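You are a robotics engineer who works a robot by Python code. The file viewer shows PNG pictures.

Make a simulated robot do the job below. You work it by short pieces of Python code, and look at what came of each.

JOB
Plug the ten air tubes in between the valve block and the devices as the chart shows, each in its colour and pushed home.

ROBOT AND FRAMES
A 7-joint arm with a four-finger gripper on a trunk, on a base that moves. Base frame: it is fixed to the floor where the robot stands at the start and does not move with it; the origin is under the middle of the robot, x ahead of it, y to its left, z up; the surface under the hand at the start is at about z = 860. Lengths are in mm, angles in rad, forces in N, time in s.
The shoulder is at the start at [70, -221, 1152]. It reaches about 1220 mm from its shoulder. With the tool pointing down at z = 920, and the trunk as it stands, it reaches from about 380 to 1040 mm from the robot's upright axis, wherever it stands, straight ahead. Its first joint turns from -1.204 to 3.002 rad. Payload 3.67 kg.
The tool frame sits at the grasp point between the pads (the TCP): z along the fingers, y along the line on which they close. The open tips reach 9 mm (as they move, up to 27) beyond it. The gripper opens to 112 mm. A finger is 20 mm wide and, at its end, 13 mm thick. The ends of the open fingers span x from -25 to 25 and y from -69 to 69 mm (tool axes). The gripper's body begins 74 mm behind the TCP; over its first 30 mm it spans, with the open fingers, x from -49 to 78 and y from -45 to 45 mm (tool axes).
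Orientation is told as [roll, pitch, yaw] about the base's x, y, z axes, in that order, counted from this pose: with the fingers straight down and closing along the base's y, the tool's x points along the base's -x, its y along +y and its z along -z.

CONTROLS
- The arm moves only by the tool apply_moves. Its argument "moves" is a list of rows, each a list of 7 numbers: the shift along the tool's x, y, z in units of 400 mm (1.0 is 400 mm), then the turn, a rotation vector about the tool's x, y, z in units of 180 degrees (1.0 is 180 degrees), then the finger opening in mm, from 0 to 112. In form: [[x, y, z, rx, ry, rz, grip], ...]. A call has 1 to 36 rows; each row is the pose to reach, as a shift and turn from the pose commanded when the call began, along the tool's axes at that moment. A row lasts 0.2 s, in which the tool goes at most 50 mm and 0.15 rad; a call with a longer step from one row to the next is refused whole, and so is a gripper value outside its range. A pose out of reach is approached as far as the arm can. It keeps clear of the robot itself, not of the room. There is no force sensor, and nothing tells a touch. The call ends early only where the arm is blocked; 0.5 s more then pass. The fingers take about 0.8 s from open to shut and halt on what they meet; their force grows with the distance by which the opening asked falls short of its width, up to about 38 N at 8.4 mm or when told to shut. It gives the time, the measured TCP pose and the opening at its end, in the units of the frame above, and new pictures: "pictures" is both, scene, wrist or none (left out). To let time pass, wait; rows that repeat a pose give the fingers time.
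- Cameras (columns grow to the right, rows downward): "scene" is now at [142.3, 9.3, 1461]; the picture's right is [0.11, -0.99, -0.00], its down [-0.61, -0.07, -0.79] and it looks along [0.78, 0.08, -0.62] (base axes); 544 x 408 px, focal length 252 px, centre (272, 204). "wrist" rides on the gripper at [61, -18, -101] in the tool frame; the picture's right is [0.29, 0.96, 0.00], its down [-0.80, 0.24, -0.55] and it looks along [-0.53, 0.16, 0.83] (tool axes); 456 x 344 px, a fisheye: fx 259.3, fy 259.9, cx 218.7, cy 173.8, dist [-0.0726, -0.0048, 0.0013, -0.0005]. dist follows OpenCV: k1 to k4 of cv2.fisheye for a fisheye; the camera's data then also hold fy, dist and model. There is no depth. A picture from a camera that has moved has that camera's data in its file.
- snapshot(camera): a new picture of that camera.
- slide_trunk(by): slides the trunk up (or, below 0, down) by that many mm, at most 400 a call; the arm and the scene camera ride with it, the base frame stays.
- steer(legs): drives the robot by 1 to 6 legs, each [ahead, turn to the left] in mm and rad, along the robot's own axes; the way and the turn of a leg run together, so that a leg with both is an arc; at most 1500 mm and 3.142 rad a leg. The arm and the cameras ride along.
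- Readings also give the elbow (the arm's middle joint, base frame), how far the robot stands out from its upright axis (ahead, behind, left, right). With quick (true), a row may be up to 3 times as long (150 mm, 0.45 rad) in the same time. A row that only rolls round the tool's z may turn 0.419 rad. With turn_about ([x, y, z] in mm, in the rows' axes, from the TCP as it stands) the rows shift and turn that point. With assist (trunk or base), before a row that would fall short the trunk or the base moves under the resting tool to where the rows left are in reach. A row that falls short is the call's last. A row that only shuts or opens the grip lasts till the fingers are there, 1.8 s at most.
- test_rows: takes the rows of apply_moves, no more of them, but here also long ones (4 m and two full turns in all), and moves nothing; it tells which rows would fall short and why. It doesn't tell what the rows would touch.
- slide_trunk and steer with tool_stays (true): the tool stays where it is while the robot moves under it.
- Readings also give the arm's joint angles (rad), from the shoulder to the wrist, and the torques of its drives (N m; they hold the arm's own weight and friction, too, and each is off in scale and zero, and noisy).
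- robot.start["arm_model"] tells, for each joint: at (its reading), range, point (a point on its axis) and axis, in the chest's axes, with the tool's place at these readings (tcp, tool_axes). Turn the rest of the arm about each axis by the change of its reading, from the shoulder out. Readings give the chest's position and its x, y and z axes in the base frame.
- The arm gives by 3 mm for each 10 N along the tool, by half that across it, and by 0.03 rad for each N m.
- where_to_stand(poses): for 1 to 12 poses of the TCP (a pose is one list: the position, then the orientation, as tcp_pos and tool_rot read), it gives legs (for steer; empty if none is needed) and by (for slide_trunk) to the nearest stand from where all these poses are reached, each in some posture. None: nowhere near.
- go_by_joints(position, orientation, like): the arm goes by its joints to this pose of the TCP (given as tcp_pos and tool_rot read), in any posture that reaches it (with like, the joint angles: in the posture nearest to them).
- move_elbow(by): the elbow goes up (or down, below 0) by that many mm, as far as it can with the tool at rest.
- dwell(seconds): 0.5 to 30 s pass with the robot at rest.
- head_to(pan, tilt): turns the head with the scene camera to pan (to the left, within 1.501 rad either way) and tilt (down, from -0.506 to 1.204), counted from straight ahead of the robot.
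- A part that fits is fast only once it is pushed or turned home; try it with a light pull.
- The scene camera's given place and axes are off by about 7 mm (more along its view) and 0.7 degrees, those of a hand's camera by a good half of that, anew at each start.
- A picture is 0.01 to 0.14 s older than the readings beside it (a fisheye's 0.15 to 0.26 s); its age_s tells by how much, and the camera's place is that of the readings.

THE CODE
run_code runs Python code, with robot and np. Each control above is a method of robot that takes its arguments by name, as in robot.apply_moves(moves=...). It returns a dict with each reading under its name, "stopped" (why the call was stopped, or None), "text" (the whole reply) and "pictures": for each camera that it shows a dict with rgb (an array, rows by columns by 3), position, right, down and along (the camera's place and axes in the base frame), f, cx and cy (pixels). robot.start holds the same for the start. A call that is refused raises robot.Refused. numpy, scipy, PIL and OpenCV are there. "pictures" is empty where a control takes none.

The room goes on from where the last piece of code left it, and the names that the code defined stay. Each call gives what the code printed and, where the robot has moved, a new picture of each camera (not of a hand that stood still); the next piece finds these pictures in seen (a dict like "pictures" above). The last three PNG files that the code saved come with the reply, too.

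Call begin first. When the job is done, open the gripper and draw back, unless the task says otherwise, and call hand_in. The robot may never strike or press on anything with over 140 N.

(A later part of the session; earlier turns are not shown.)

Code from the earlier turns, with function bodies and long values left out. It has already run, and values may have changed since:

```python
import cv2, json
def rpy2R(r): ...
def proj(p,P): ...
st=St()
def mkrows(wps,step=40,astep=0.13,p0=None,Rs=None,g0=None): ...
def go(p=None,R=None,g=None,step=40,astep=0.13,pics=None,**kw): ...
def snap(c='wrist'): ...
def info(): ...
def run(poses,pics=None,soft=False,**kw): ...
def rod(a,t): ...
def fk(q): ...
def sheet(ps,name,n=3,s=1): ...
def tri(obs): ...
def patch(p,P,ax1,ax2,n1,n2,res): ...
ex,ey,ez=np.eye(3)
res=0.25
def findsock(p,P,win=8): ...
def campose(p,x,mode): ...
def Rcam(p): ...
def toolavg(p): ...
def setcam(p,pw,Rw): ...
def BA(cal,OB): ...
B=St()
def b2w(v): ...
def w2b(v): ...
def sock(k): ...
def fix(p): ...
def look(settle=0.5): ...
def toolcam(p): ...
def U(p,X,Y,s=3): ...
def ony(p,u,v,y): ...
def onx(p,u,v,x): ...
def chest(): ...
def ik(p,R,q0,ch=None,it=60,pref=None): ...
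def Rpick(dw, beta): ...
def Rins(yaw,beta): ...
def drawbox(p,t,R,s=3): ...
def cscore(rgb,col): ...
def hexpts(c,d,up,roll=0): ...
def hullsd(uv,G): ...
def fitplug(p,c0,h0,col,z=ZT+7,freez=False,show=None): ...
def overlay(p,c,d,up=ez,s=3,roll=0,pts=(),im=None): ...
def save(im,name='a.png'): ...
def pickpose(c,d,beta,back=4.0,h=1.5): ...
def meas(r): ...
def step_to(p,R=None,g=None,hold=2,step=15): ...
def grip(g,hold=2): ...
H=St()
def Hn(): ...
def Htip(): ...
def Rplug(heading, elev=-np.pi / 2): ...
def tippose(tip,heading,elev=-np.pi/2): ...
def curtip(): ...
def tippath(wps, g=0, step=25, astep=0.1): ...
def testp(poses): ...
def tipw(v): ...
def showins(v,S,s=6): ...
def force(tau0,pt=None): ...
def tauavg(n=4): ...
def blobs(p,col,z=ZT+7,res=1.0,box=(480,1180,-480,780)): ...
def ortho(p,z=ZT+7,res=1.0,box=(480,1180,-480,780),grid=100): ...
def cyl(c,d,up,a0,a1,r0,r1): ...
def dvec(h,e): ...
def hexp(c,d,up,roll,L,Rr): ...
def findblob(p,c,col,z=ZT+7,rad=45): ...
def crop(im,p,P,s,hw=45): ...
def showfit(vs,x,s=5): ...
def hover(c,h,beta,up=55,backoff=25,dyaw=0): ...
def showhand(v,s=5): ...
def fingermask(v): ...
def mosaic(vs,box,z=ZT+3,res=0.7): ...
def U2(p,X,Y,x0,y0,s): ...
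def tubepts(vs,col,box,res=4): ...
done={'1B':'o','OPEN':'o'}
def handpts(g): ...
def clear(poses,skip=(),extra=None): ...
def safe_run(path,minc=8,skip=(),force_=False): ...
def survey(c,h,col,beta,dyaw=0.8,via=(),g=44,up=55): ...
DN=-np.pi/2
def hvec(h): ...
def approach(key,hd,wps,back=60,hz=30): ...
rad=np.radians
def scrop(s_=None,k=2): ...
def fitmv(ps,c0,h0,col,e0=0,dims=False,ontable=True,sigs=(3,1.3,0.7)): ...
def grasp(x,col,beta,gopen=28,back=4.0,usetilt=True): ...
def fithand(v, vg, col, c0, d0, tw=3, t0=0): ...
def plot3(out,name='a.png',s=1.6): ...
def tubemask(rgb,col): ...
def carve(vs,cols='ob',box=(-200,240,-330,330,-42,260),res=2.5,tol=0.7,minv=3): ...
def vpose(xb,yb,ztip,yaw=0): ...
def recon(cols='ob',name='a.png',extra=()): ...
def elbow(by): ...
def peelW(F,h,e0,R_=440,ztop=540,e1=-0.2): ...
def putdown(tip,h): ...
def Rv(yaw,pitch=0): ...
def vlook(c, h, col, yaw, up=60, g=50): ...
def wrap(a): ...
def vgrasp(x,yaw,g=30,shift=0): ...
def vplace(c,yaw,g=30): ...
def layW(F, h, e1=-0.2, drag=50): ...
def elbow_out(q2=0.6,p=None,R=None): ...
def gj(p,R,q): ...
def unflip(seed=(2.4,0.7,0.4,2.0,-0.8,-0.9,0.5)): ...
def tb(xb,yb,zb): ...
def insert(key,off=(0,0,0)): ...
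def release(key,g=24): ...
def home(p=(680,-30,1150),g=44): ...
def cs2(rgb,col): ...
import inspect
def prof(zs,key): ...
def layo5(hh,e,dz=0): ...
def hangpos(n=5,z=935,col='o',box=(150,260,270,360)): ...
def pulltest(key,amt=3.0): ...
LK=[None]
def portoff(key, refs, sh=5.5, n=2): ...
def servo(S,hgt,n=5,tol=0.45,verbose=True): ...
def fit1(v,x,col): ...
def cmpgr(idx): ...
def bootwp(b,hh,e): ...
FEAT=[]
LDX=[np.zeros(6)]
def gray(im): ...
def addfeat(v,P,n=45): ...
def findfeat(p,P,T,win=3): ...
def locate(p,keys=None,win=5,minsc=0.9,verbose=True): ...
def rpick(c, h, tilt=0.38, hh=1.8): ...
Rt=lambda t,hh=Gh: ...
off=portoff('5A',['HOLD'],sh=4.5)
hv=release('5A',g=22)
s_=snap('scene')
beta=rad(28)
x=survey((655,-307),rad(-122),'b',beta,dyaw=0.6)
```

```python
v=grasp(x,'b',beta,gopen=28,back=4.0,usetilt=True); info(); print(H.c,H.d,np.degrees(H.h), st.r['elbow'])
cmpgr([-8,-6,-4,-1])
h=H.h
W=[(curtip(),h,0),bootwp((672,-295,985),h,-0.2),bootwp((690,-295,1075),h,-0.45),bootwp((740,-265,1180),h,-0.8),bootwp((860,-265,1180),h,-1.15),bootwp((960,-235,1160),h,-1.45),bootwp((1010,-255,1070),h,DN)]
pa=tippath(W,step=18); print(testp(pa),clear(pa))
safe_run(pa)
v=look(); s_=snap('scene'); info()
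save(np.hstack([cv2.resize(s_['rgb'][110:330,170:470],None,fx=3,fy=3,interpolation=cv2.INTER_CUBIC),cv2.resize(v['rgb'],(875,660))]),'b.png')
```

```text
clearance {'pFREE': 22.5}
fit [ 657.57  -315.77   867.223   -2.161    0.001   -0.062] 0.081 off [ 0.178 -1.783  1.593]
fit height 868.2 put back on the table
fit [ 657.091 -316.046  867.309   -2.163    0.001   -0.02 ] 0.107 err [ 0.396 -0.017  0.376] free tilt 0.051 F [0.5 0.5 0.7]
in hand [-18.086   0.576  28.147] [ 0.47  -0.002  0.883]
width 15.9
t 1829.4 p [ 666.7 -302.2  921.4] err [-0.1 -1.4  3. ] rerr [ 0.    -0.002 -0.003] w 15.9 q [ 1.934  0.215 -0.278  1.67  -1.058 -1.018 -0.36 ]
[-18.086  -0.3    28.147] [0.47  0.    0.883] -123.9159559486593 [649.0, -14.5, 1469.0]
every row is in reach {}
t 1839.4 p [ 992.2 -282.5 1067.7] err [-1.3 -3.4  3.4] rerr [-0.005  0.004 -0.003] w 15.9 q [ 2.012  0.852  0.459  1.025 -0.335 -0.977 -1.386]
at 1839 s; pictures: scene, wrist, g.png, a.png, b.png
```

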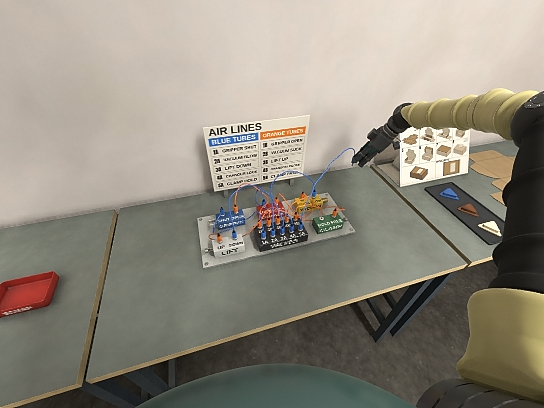

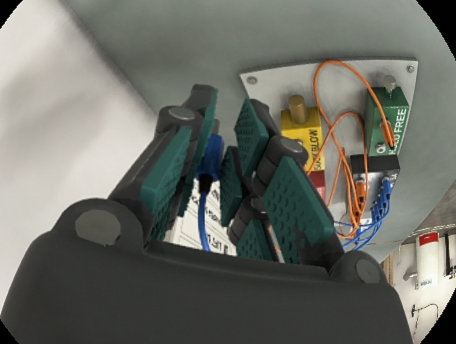

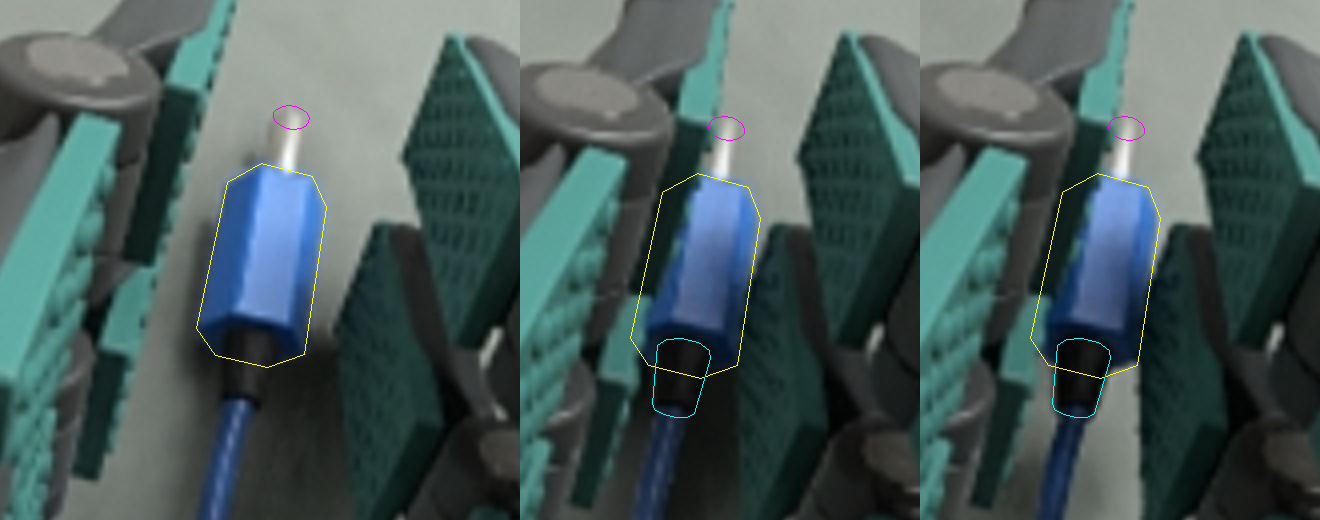

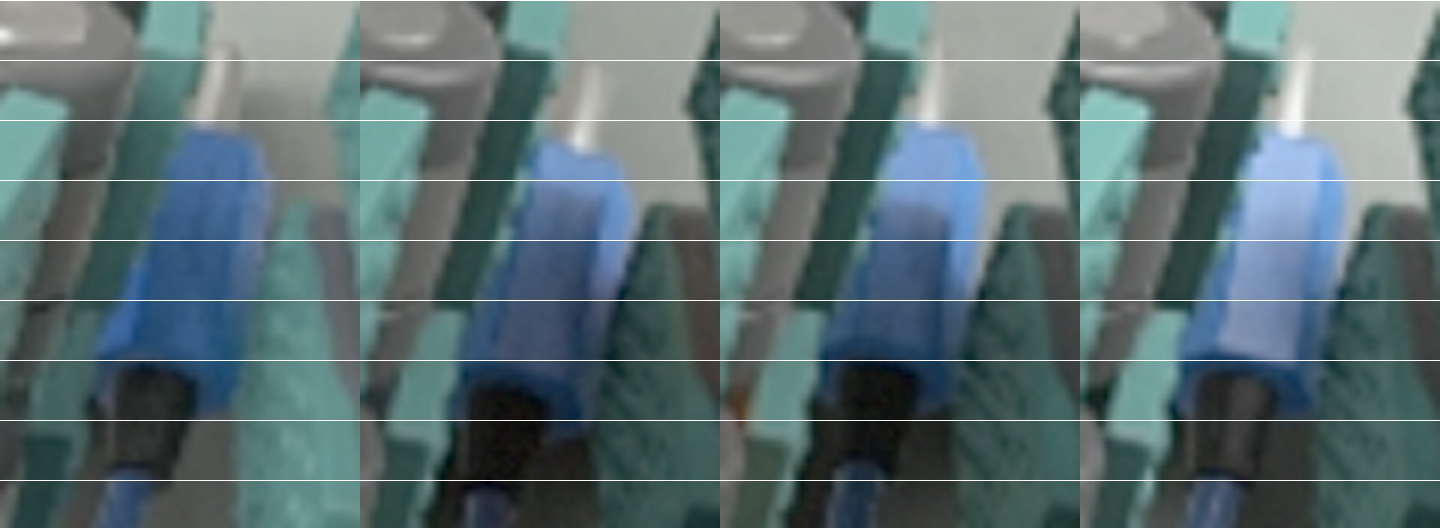

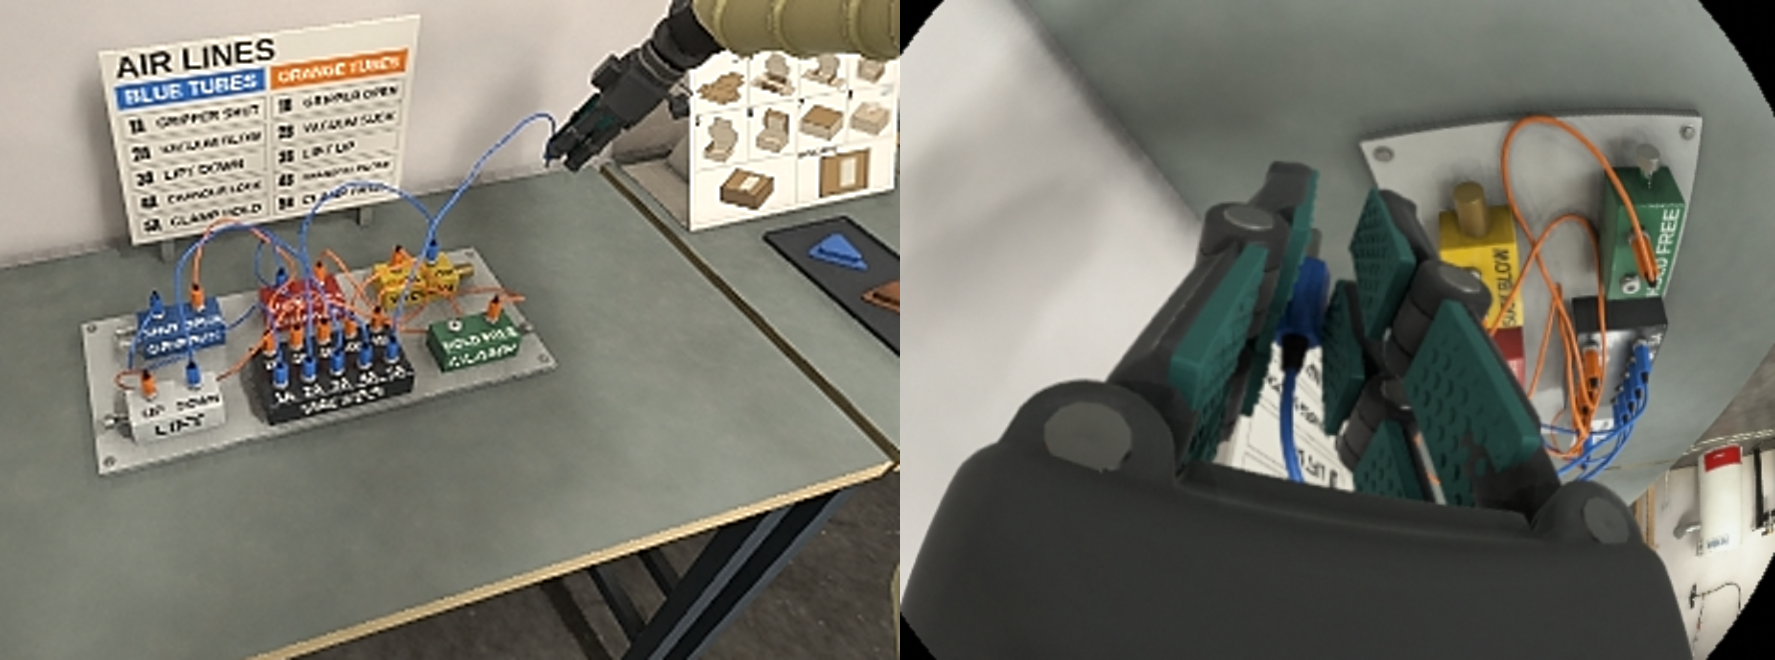

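```python
H.c=np.array([-17.85,-0.3,27.8])
hd=rad(-178); S=sock('HOLD')
for hh in (-190,-178,-165): print(hh, clear([(*tippose(S-[0,0,16.3],rad(hh)),24)],('HOLD',)))
v=approach('HOLD',hd,[(curtip(),h,DN),((905,-175,1025),rad(-145),DN),((835,-90,1020),rad(-168),DN),((822,-68,975),hd,DN)],back=8,hz=34)
im=cv2.imread('a.png'); save(im[...,::-1].copy(),'b.png')
v=locate(look(),verbose=False); e=tipw(v)-S
step_to(st.cp-e+[0,0,12]-st.cR[:,1]*4.5,hold=3)
v=look(); Q,sc=findsock(v,S,5); print(Q-S,sc)
v=locate(v,keys=['HOLD']); print(tipw(v)-S); vD=v
C=tb(-40,-200,-10); im,_=patch(v,C,ex,ey,400,400,res)
save(np.hstack([cv2.resize(im,(640,640)),showins(v,S,4)]),'a.png')
```

```text
-190 {'clamp': 3.8, 'pFREE': 20.2, 'plate': 39.7}
-178 {'clamp': 5.6, 'pFREE': 20.6, 'plate': 39.7}
-165 {'clamp': 3.7, 'pFREE': 18.9, 'plate': 39.7}
locate ['HOLD'] dx [-0.1 -0.8 -0.2] [-0.  0. -0.] px 0.0
t 1844.0 p [806.3 -70.3 976.6] err [-0.4 -2.7  1.4] rerr [-0.001 -0.002 -0.002] w 15.9 q [ 2.32   0.38  -0.12   2.032 -0.136  0.218 -0.283]
tip-sock [-0.671 -3.311 13.387]
home clearance {'clamp': 5.5, 'pFREE': 24.4, 'plate': 39.7} open {'clamp': 5.6, 'pFREE': 20.6, 'plate': 39.7}
[-0.18  -0.006  0.   ] 0.9407704
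locate ['HOLD'] dx [ 0.1 -0.   0.1] [-0. -0. -0.] px 0.0
[-0.279 -4.206 12.466]
at 1846 s; pictures: scene, wrist, b.png, a.png
```

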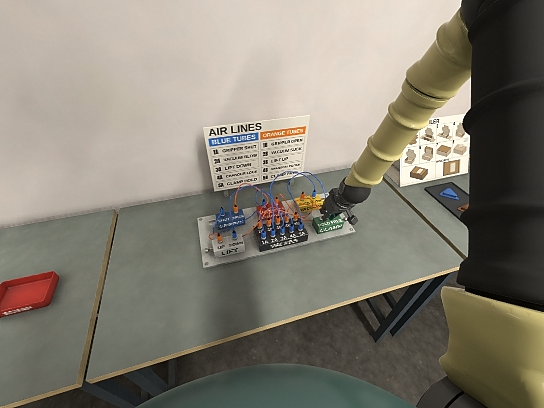

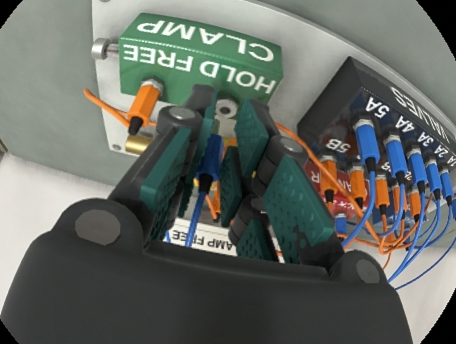

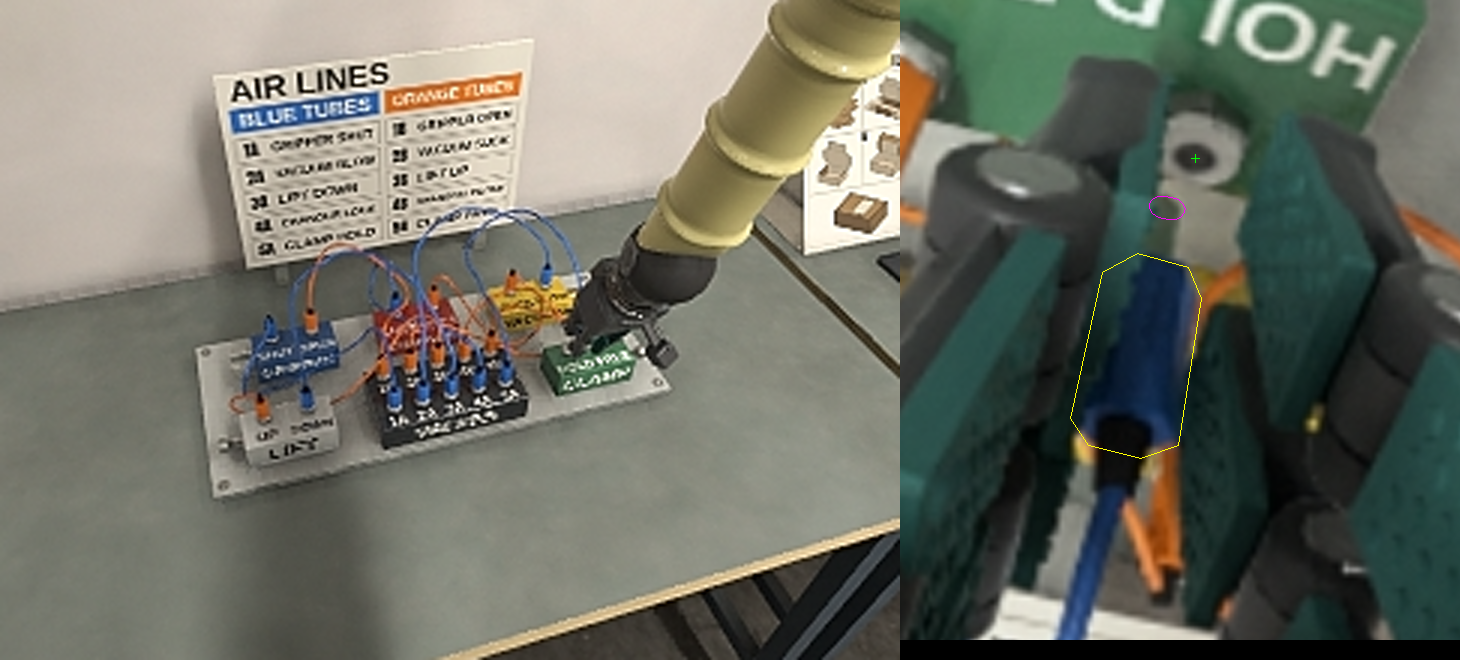

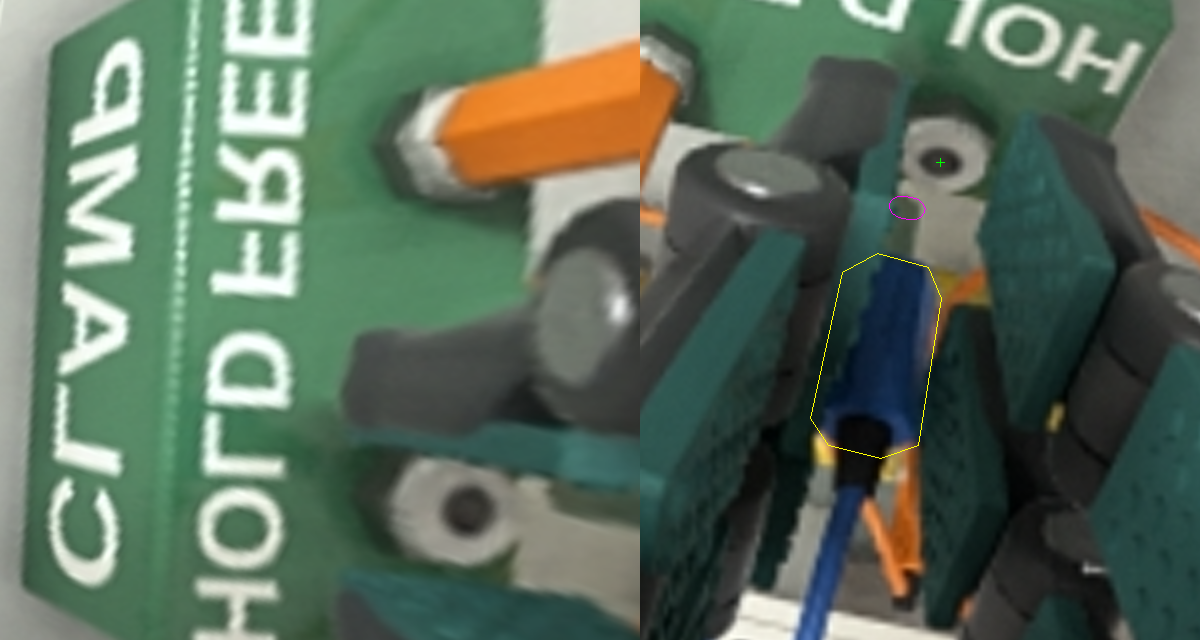

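```python
FEAT.clear()
for dx,dy in ((-12.5,32.8),(-11,7.8),(-9.4,-21),(-9,-34),(-13,45)): addfeat(vD,C+[dx,dy,0],61)
LK[0]=[]
src=inspect.getsource(insert).replace('last-e[2]<0.5','last-e[2]<1.0').replace('-25,-28,-31','-25,-27')
exec(src)
v=locate(look()); print(tipw(v)-S)
ok=insert('HOLD'); info()
```

```text
locate ['f0', 'f1', 'f2', 'f3', 'f4'] dx [0.1 0.1 0.2] [-0. -0.  0.] px 0.01
[-0.307 -4.186 12.539]
[-0.3 -4.2  9. ] [ 0.3 -1.3  1.3] [0.1 0.4 0.7]
servo 5 [0.1 0.4 0.7]
1.2/0N 0.2/2N -4.2/1N -5.6/4N -9.5/2N -10.6/6N -14.9/5N -16.2/10N -16.0/15N | tip [  0.6   0.5 -16. ] w 15.9 n 2
pull: tip [  0.2   0.5 -15.9] F [ 0.2  1.9 -5. ]
-20.0:-15.9/5N -25.0:-16.2/18N -17.0:-16.1/3N
OK
t 1863.6 p [808.2 -67.2 947.2] err [ 0.6 -2.5  2.9] rerr [-0.004 -0.003 -0.004] w 15.9 q [ 2.258  0.382 -0.103  2.012 -0.138  0.26  -0.279]
at 1864 s; pictures: scene, wrist, i.png
```

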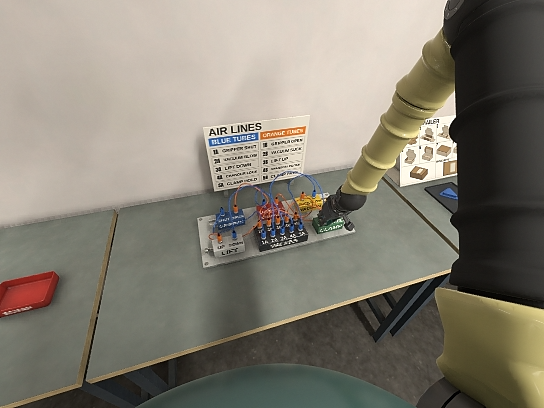

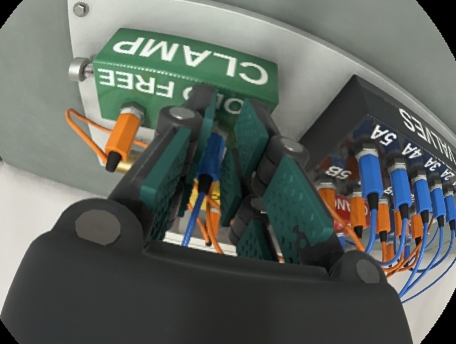

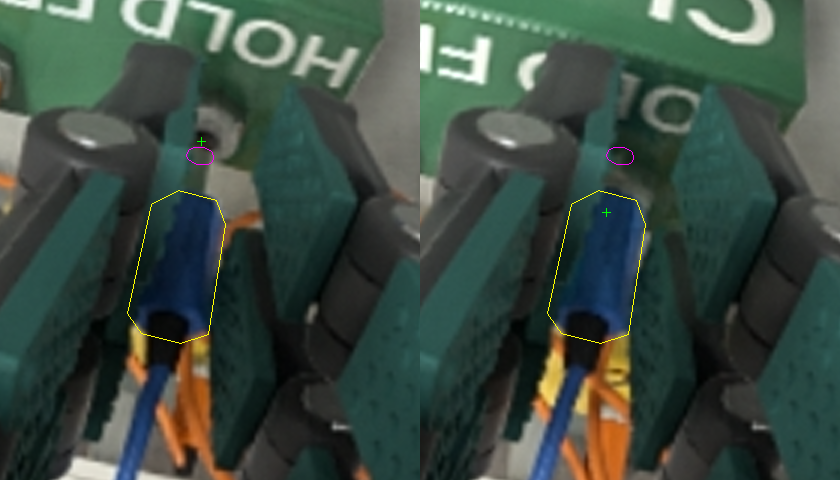

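```python
hv=release('HOLD'); go(st.cp+hv*60+[0,0,20],step=12); go(st.cp+hv*50+[0,0,110]); LK[0]=None; FEAT.clear(); LDX[0]=np.zeros(6)
home()
views=[([735,-100,950],[0,-0.65,0.25]),([715,10,950],[0,-0.65,0.45]),([715,120,955],[0,-0.65,0.0]),([715,210,950],[0,-0.65,-0.35]),([720,320,950],[0,-0.65,-0.1])]
P=[(views[0][0]+np.array([-40,0,60]),rpy2R(views[0][1]),112)]+[(p_,rpy2R(e_),112) for p_,e_ in views]
pa=mkrows(P); print(len(pa),testp(pa),clear(pa))
```

```text
21 every row is in reach {'p5A': 33.5, 'p1A': 35.0, 'lift': 35.3, 'valves': 36.0}
at 1872 s; pictures: scene, wrist, i.png
```

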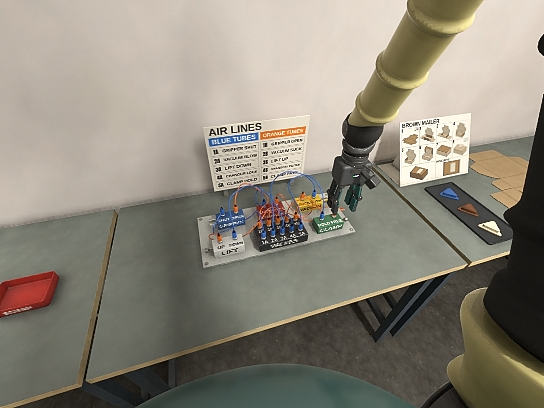

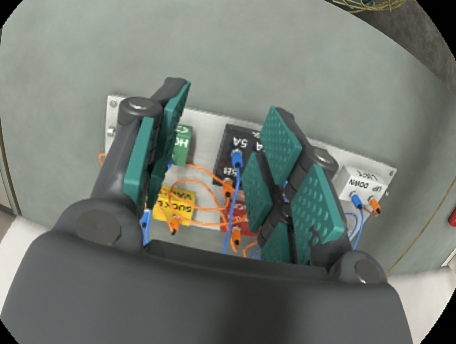

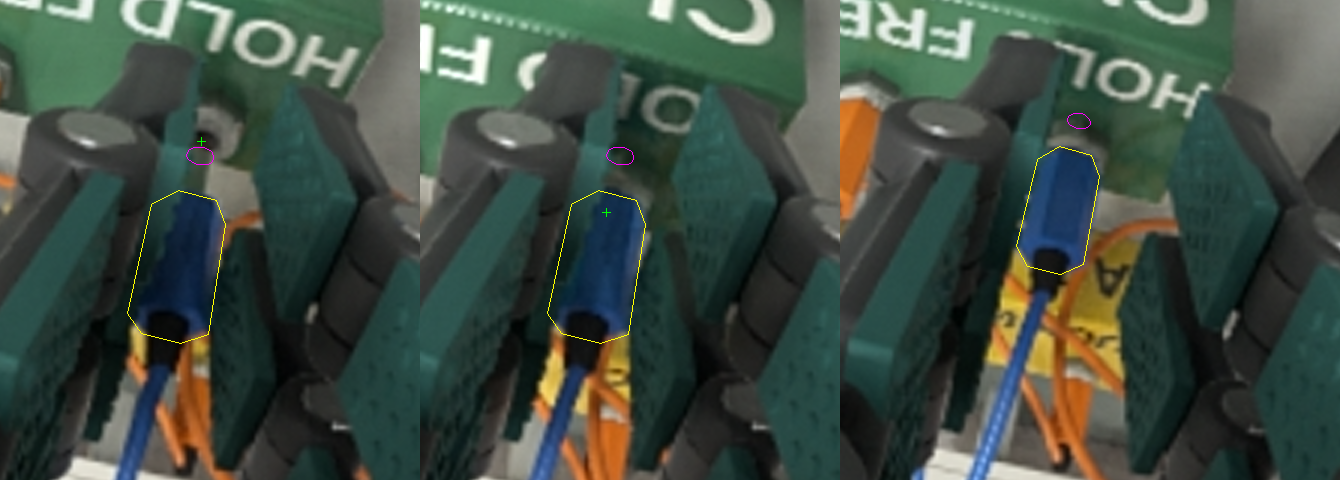

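```python
s_=snap('scene'); info(); print(done)
save(scrop(s_,4),'a.png')
```

```text
t 1872.0 p [ 682.5  -31.6 1151.8] err [ 2.5 -1.6  1.8] rerr [-0.004  0.    -0.004] w 43.6 q [ 2.691  0.138 -0.215  2.149 -0.065 -0.524 -0.18 ]
{'1B': 'o', 'OPEN': 'o', '4B': 'o', 'UNLOCK': 'o', '5B': 'o', 'FREE': 'o', '4A': 'b', 'LOCK': 'b', '2B': 'o', 'SUCK': 'o', '3B': 'o', 'UP': 'o', '2A': 'b', 'BLOW': 'b', '1A': 'b', 'SHUT': 'b', '3A': 'b', 'DOWN': 'b', '5A': 'b', 'HOLD': 'b'}
at 1872 s; pictures: a.png
```

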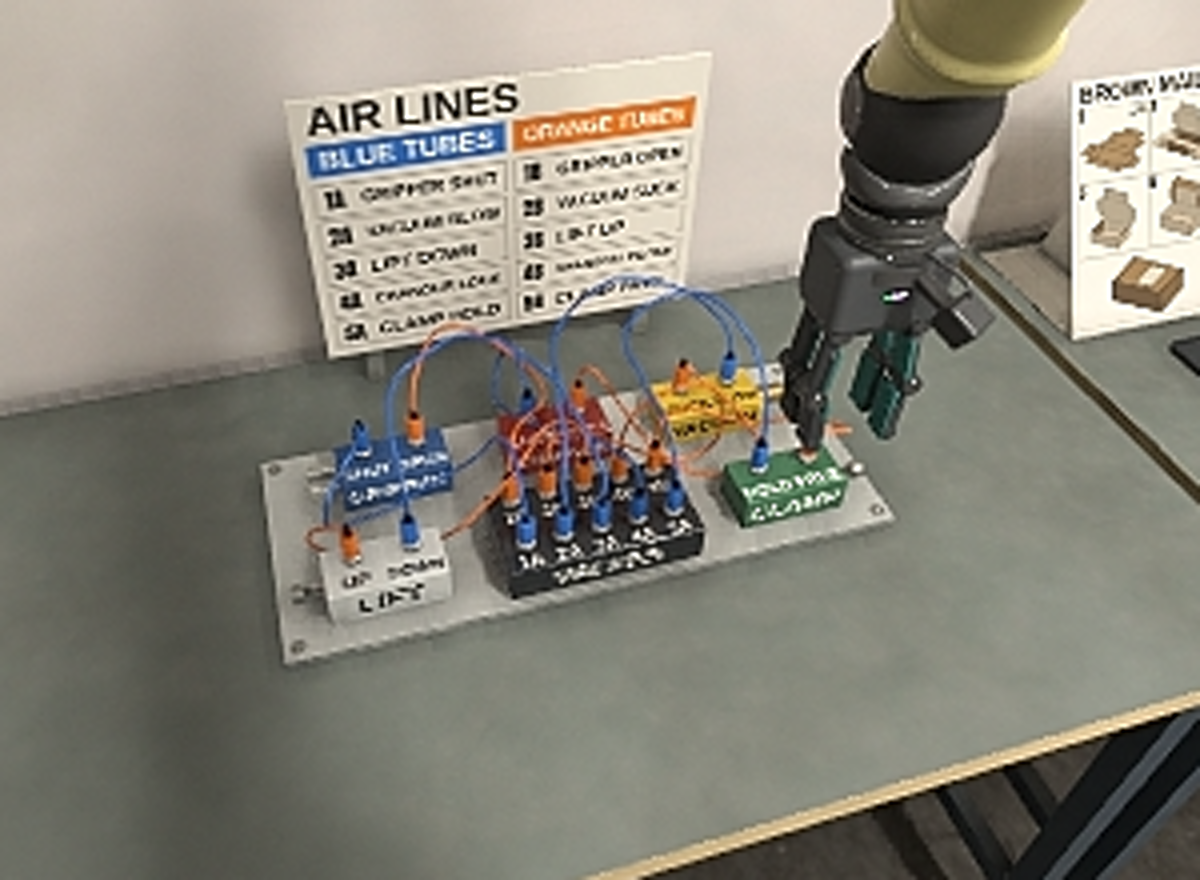

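```python
VS=[]
safe_run(mkrows([P[0]],step=25))
for p_,e_ in views:
    safe_run(mkrows([(p_,rpy2R(e_),112)],step=25)); VS.append(look())
safe_run(mkrows([(st.cp+[-50,0,90],st.cR,112)],step=25))
def seatcrop(v,k,r=0.2,W=150,Hh=270):
    S=sock(k); d=S-v['position']; d[2]=0; d/=np.linalg.norm(d); rt=np.cross(d,ez)
    C=S+[0,0,12]; ii,jj=np.meshgrid(np.arange(W)-W/2,np.arange(Hh)-Hh/2)
    X=C+ii[...,None]*r*rt-jj[...,None]*r*ez
    uv=proj(v,X.reshape(-1,3)).reshape(Hh,W,2).astype(np.float32)
    im=cv2.remap(v['rgb'],uv[...,0],uv[...,1],cv2.INTER_CUBIC)
    for z in (0,26):
        y=int(round(Hh/2-(z-12)/r)); cv2.line(im,(0,y),(18,y),(255,255,0),1); cv2.line(im,(W-18,y),(W-1,y),(255,255,0),1)
    cv2.putText(im,k,(2,14),0,0.5,(255,255,255),1); return im
def best(k,n):
    L=sorted(range(len(VS)),key=lambda i:np.linalg.norm(proj(VS[i],sock(k))-[222,135]))
    return L[:n]
rowsV=[np.hstack([seatcrop(VS[i],k) for k in ['1A','2A','3A','4A','5A','1B','2B','3B','4B','5B']]) for i in (1,2,3)]
save(np.vstack(rowsV),'a.png')
ks=['UP','DOWN','SHUT','OPEN','LOCK','UNLOCK','SUCK','BLOW','HOLD','FREE']
save(np.vstack([np.hstack([seatcrop(VS[best(k,3)[j]],k) for k in ks]) for j in range(3)]),'b.png')
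save(np.vstack([np.hstack([v['rgb'][::-1,::-1] for v in VS[:3]]),np.hstack([v['rgb'][::-1,::-1] for v in VS[3:]]+[np.zeros_like(VS[0]['rgb'])])]),'c.png')
```

```text
at 1887 s; pictures: scene, wrist, a.png, b.png, c.png
```

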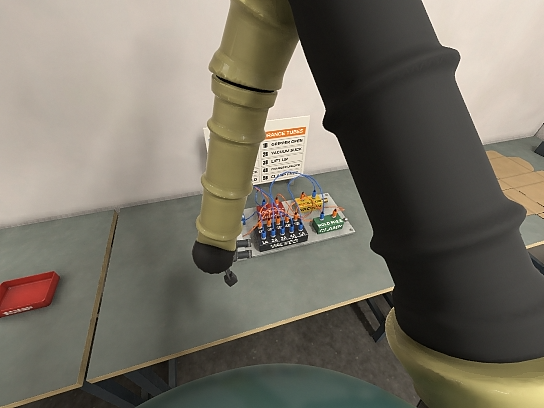

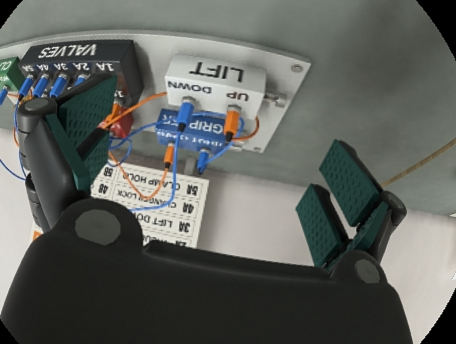

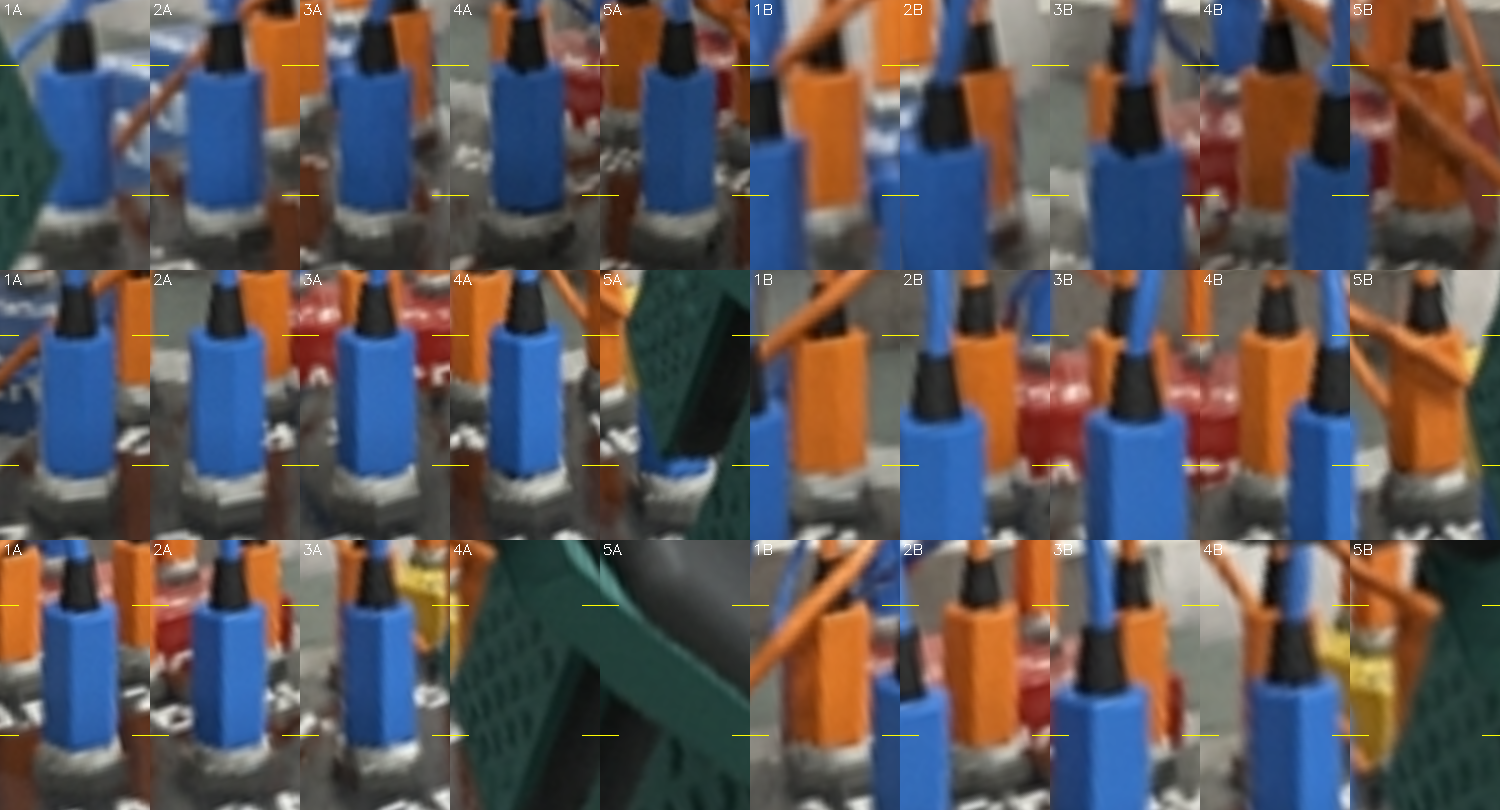

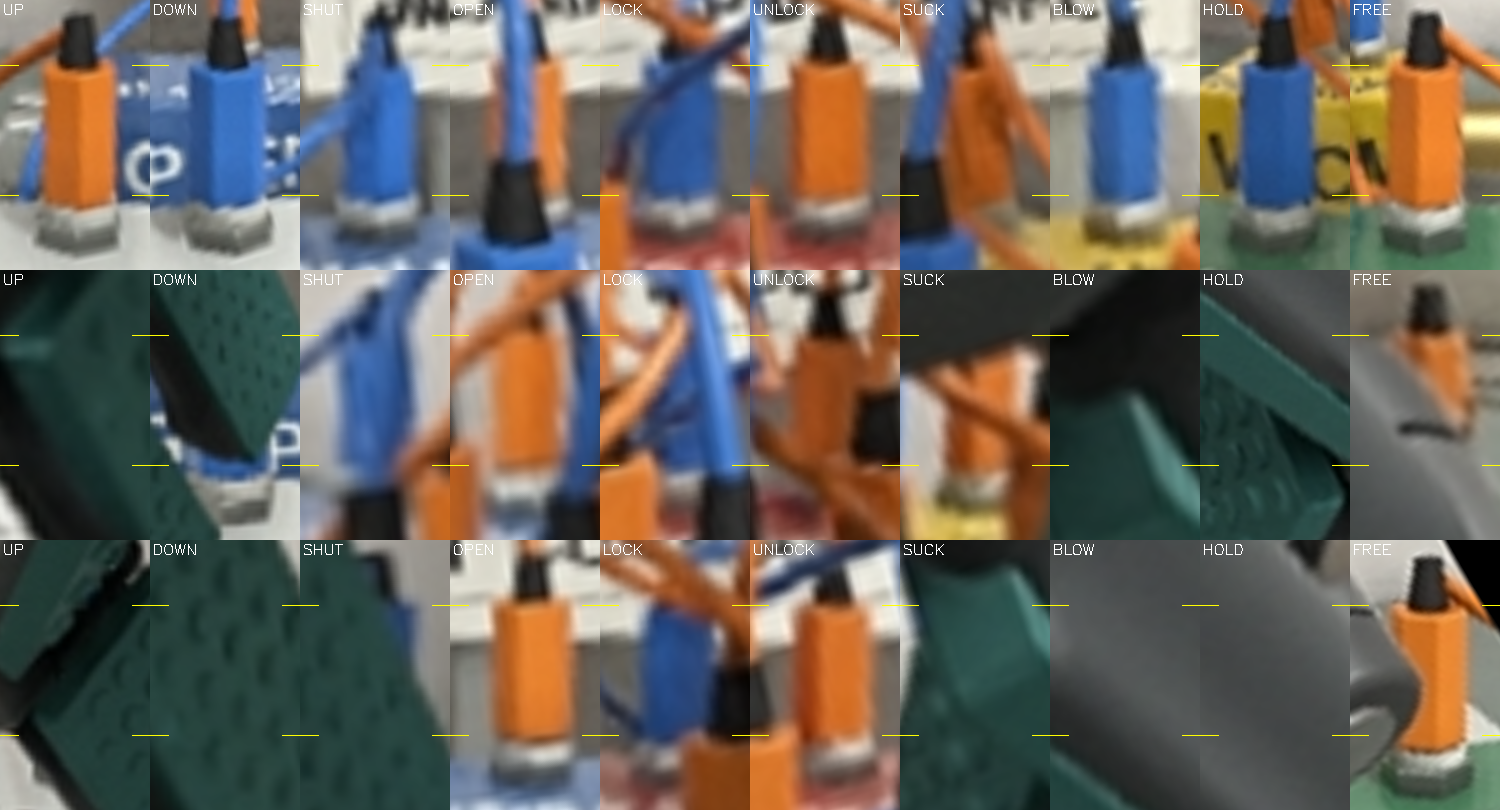

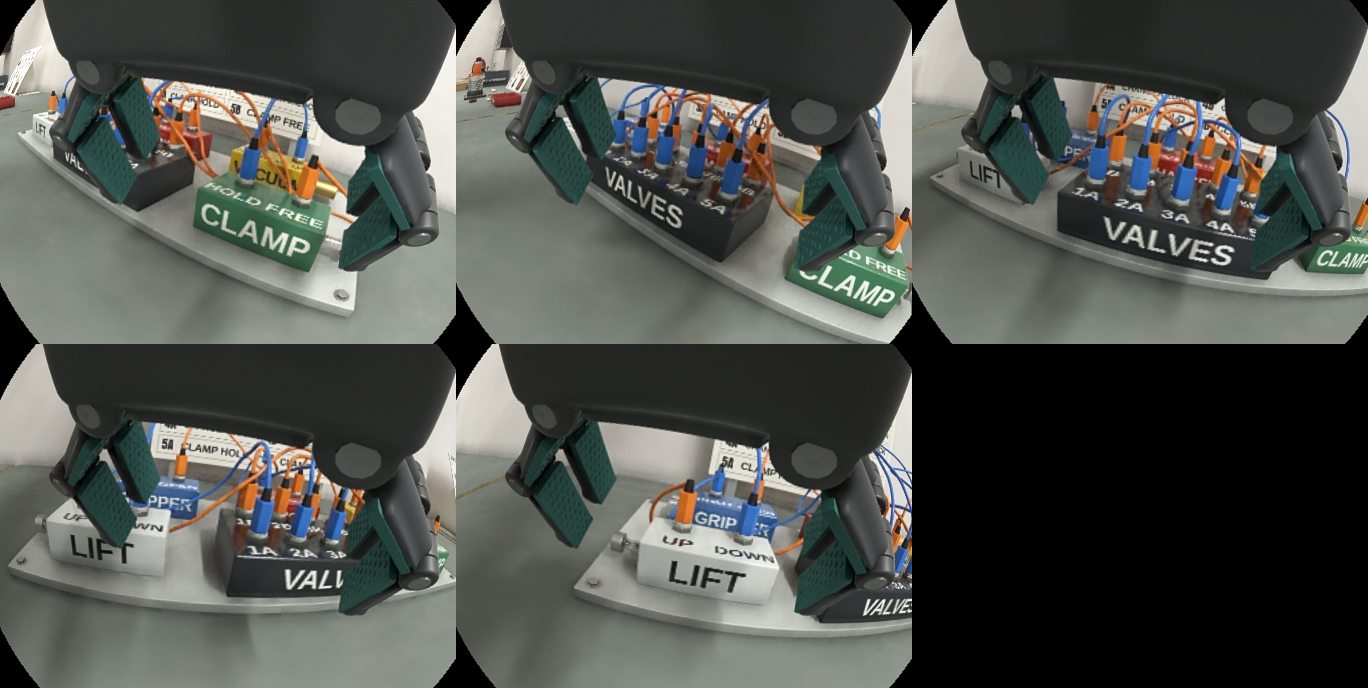

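```python
safe_run(mkrows([((690,200,1160),rpy2R([0,-0.6,0]),112),((760,130,1170),rpy2R([0,-0.7,0]),112)],step=25))
vc=look()
im,_=patch(vc,tb(254,8,160),np.array([np.sin(B.th),-np.cos(B.th),0]),-ez,1000,680,0.48)
save(im,'c.png')
safe_run(mkrows([((660,0,1200),Rv(0),112),((620,-200,1230),Rv(0),112)],step=25))
r=robot.dwell(seconds=5); s_=snap('scene'); info()
save(cv2.resize(s_['rgb'],None,fx=2,fy=2,interpolation=cv2.INTER_CUBIC),'a.png'); save(scrop(s_,4),'b.png')
```

```text
t 1894.2 p [ 619.9 -200.2 1228. ] err [-0.1 -0.2 -2. ] rerr [-0.001 -0.002 -0.004] w 111.8 q [ 2.712  0.017 -0.691  2.096  0.391 -0.733 -0.93 ]
at 1899 s; pictures: scene, wrist, c.png, a.png, b.png
```

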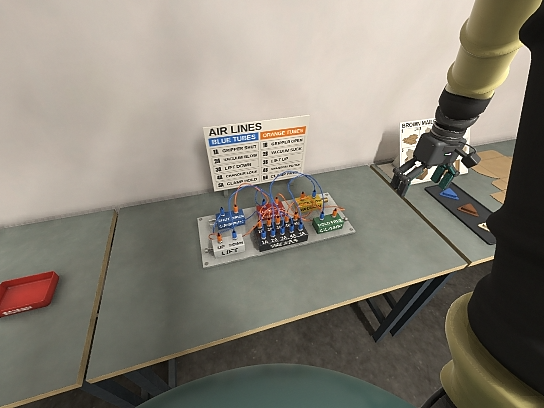

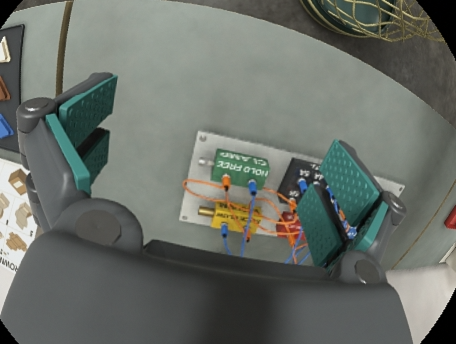

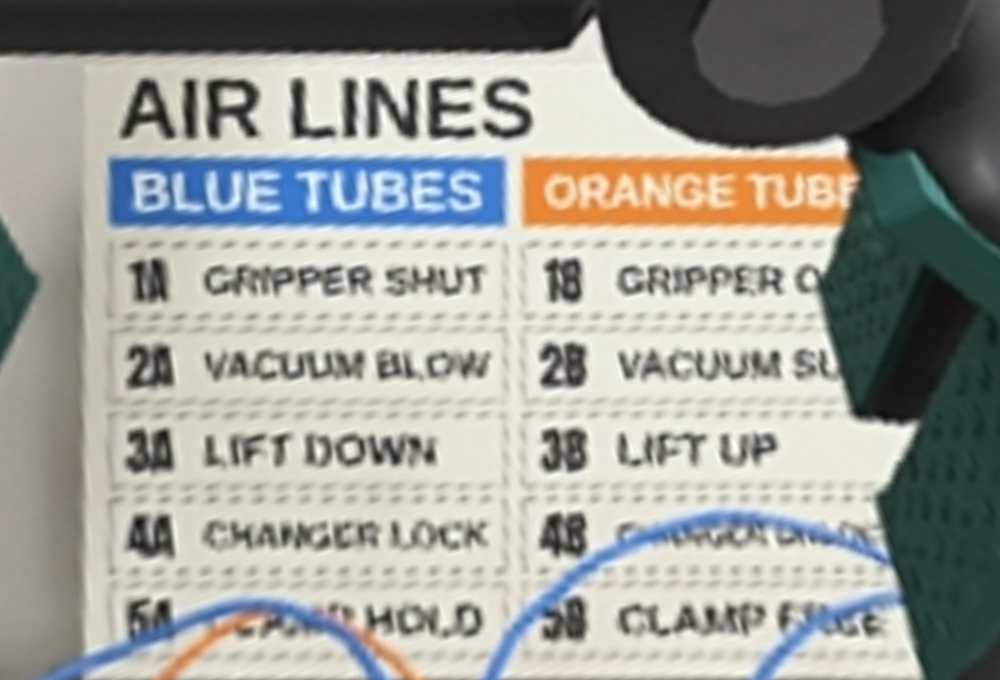

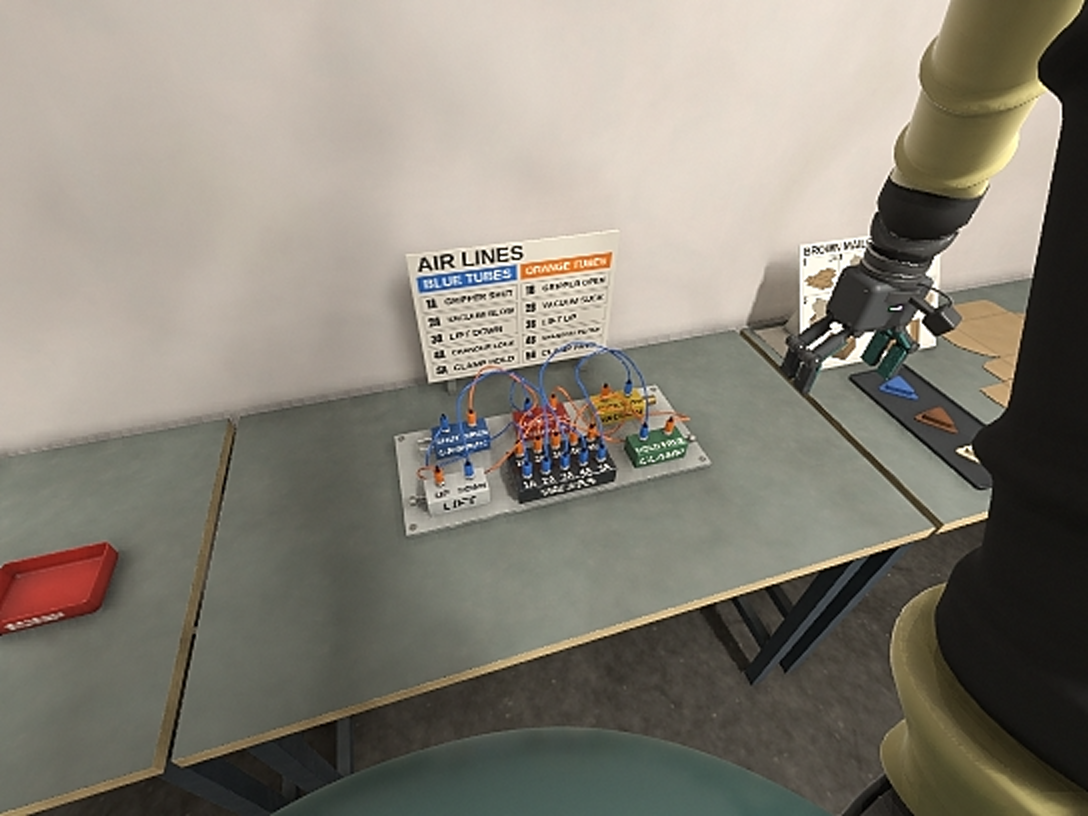

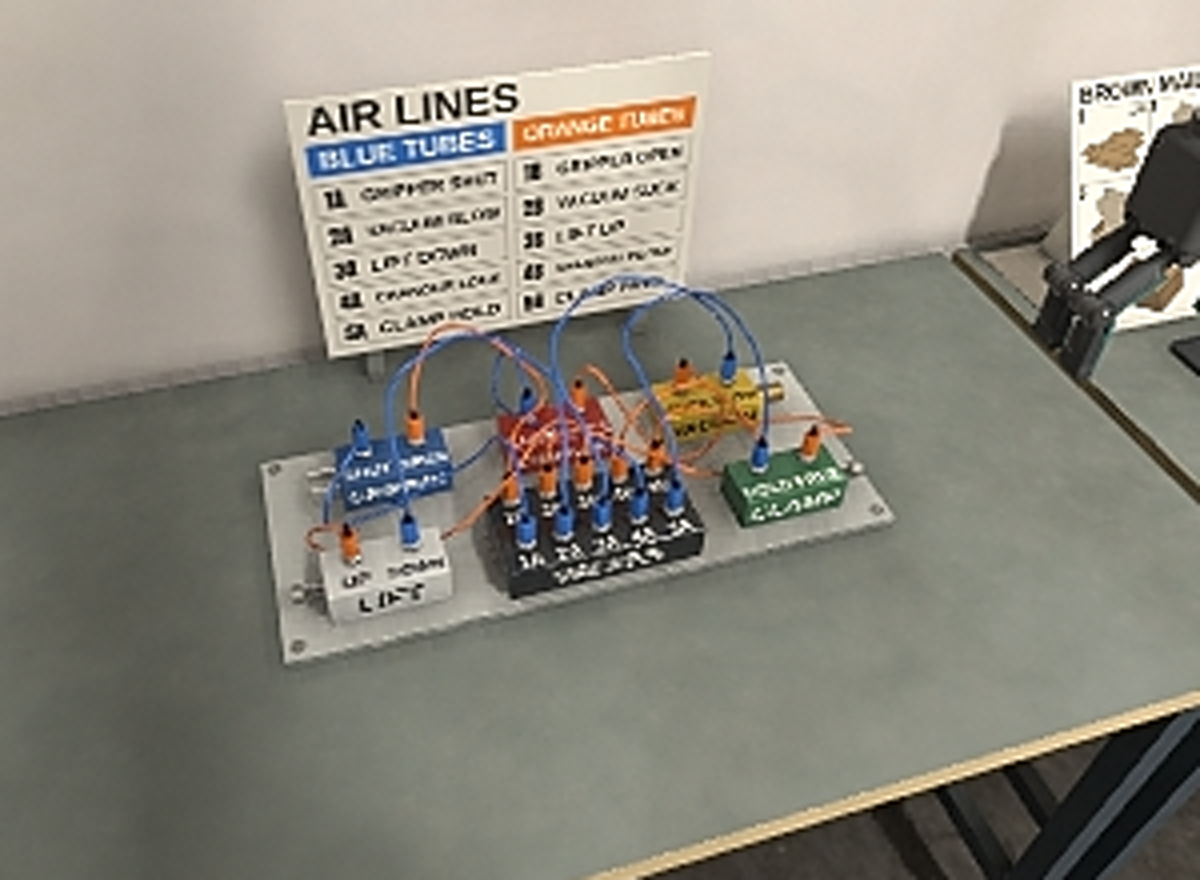

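Request:
hand_in()

```text
Handed in.
```

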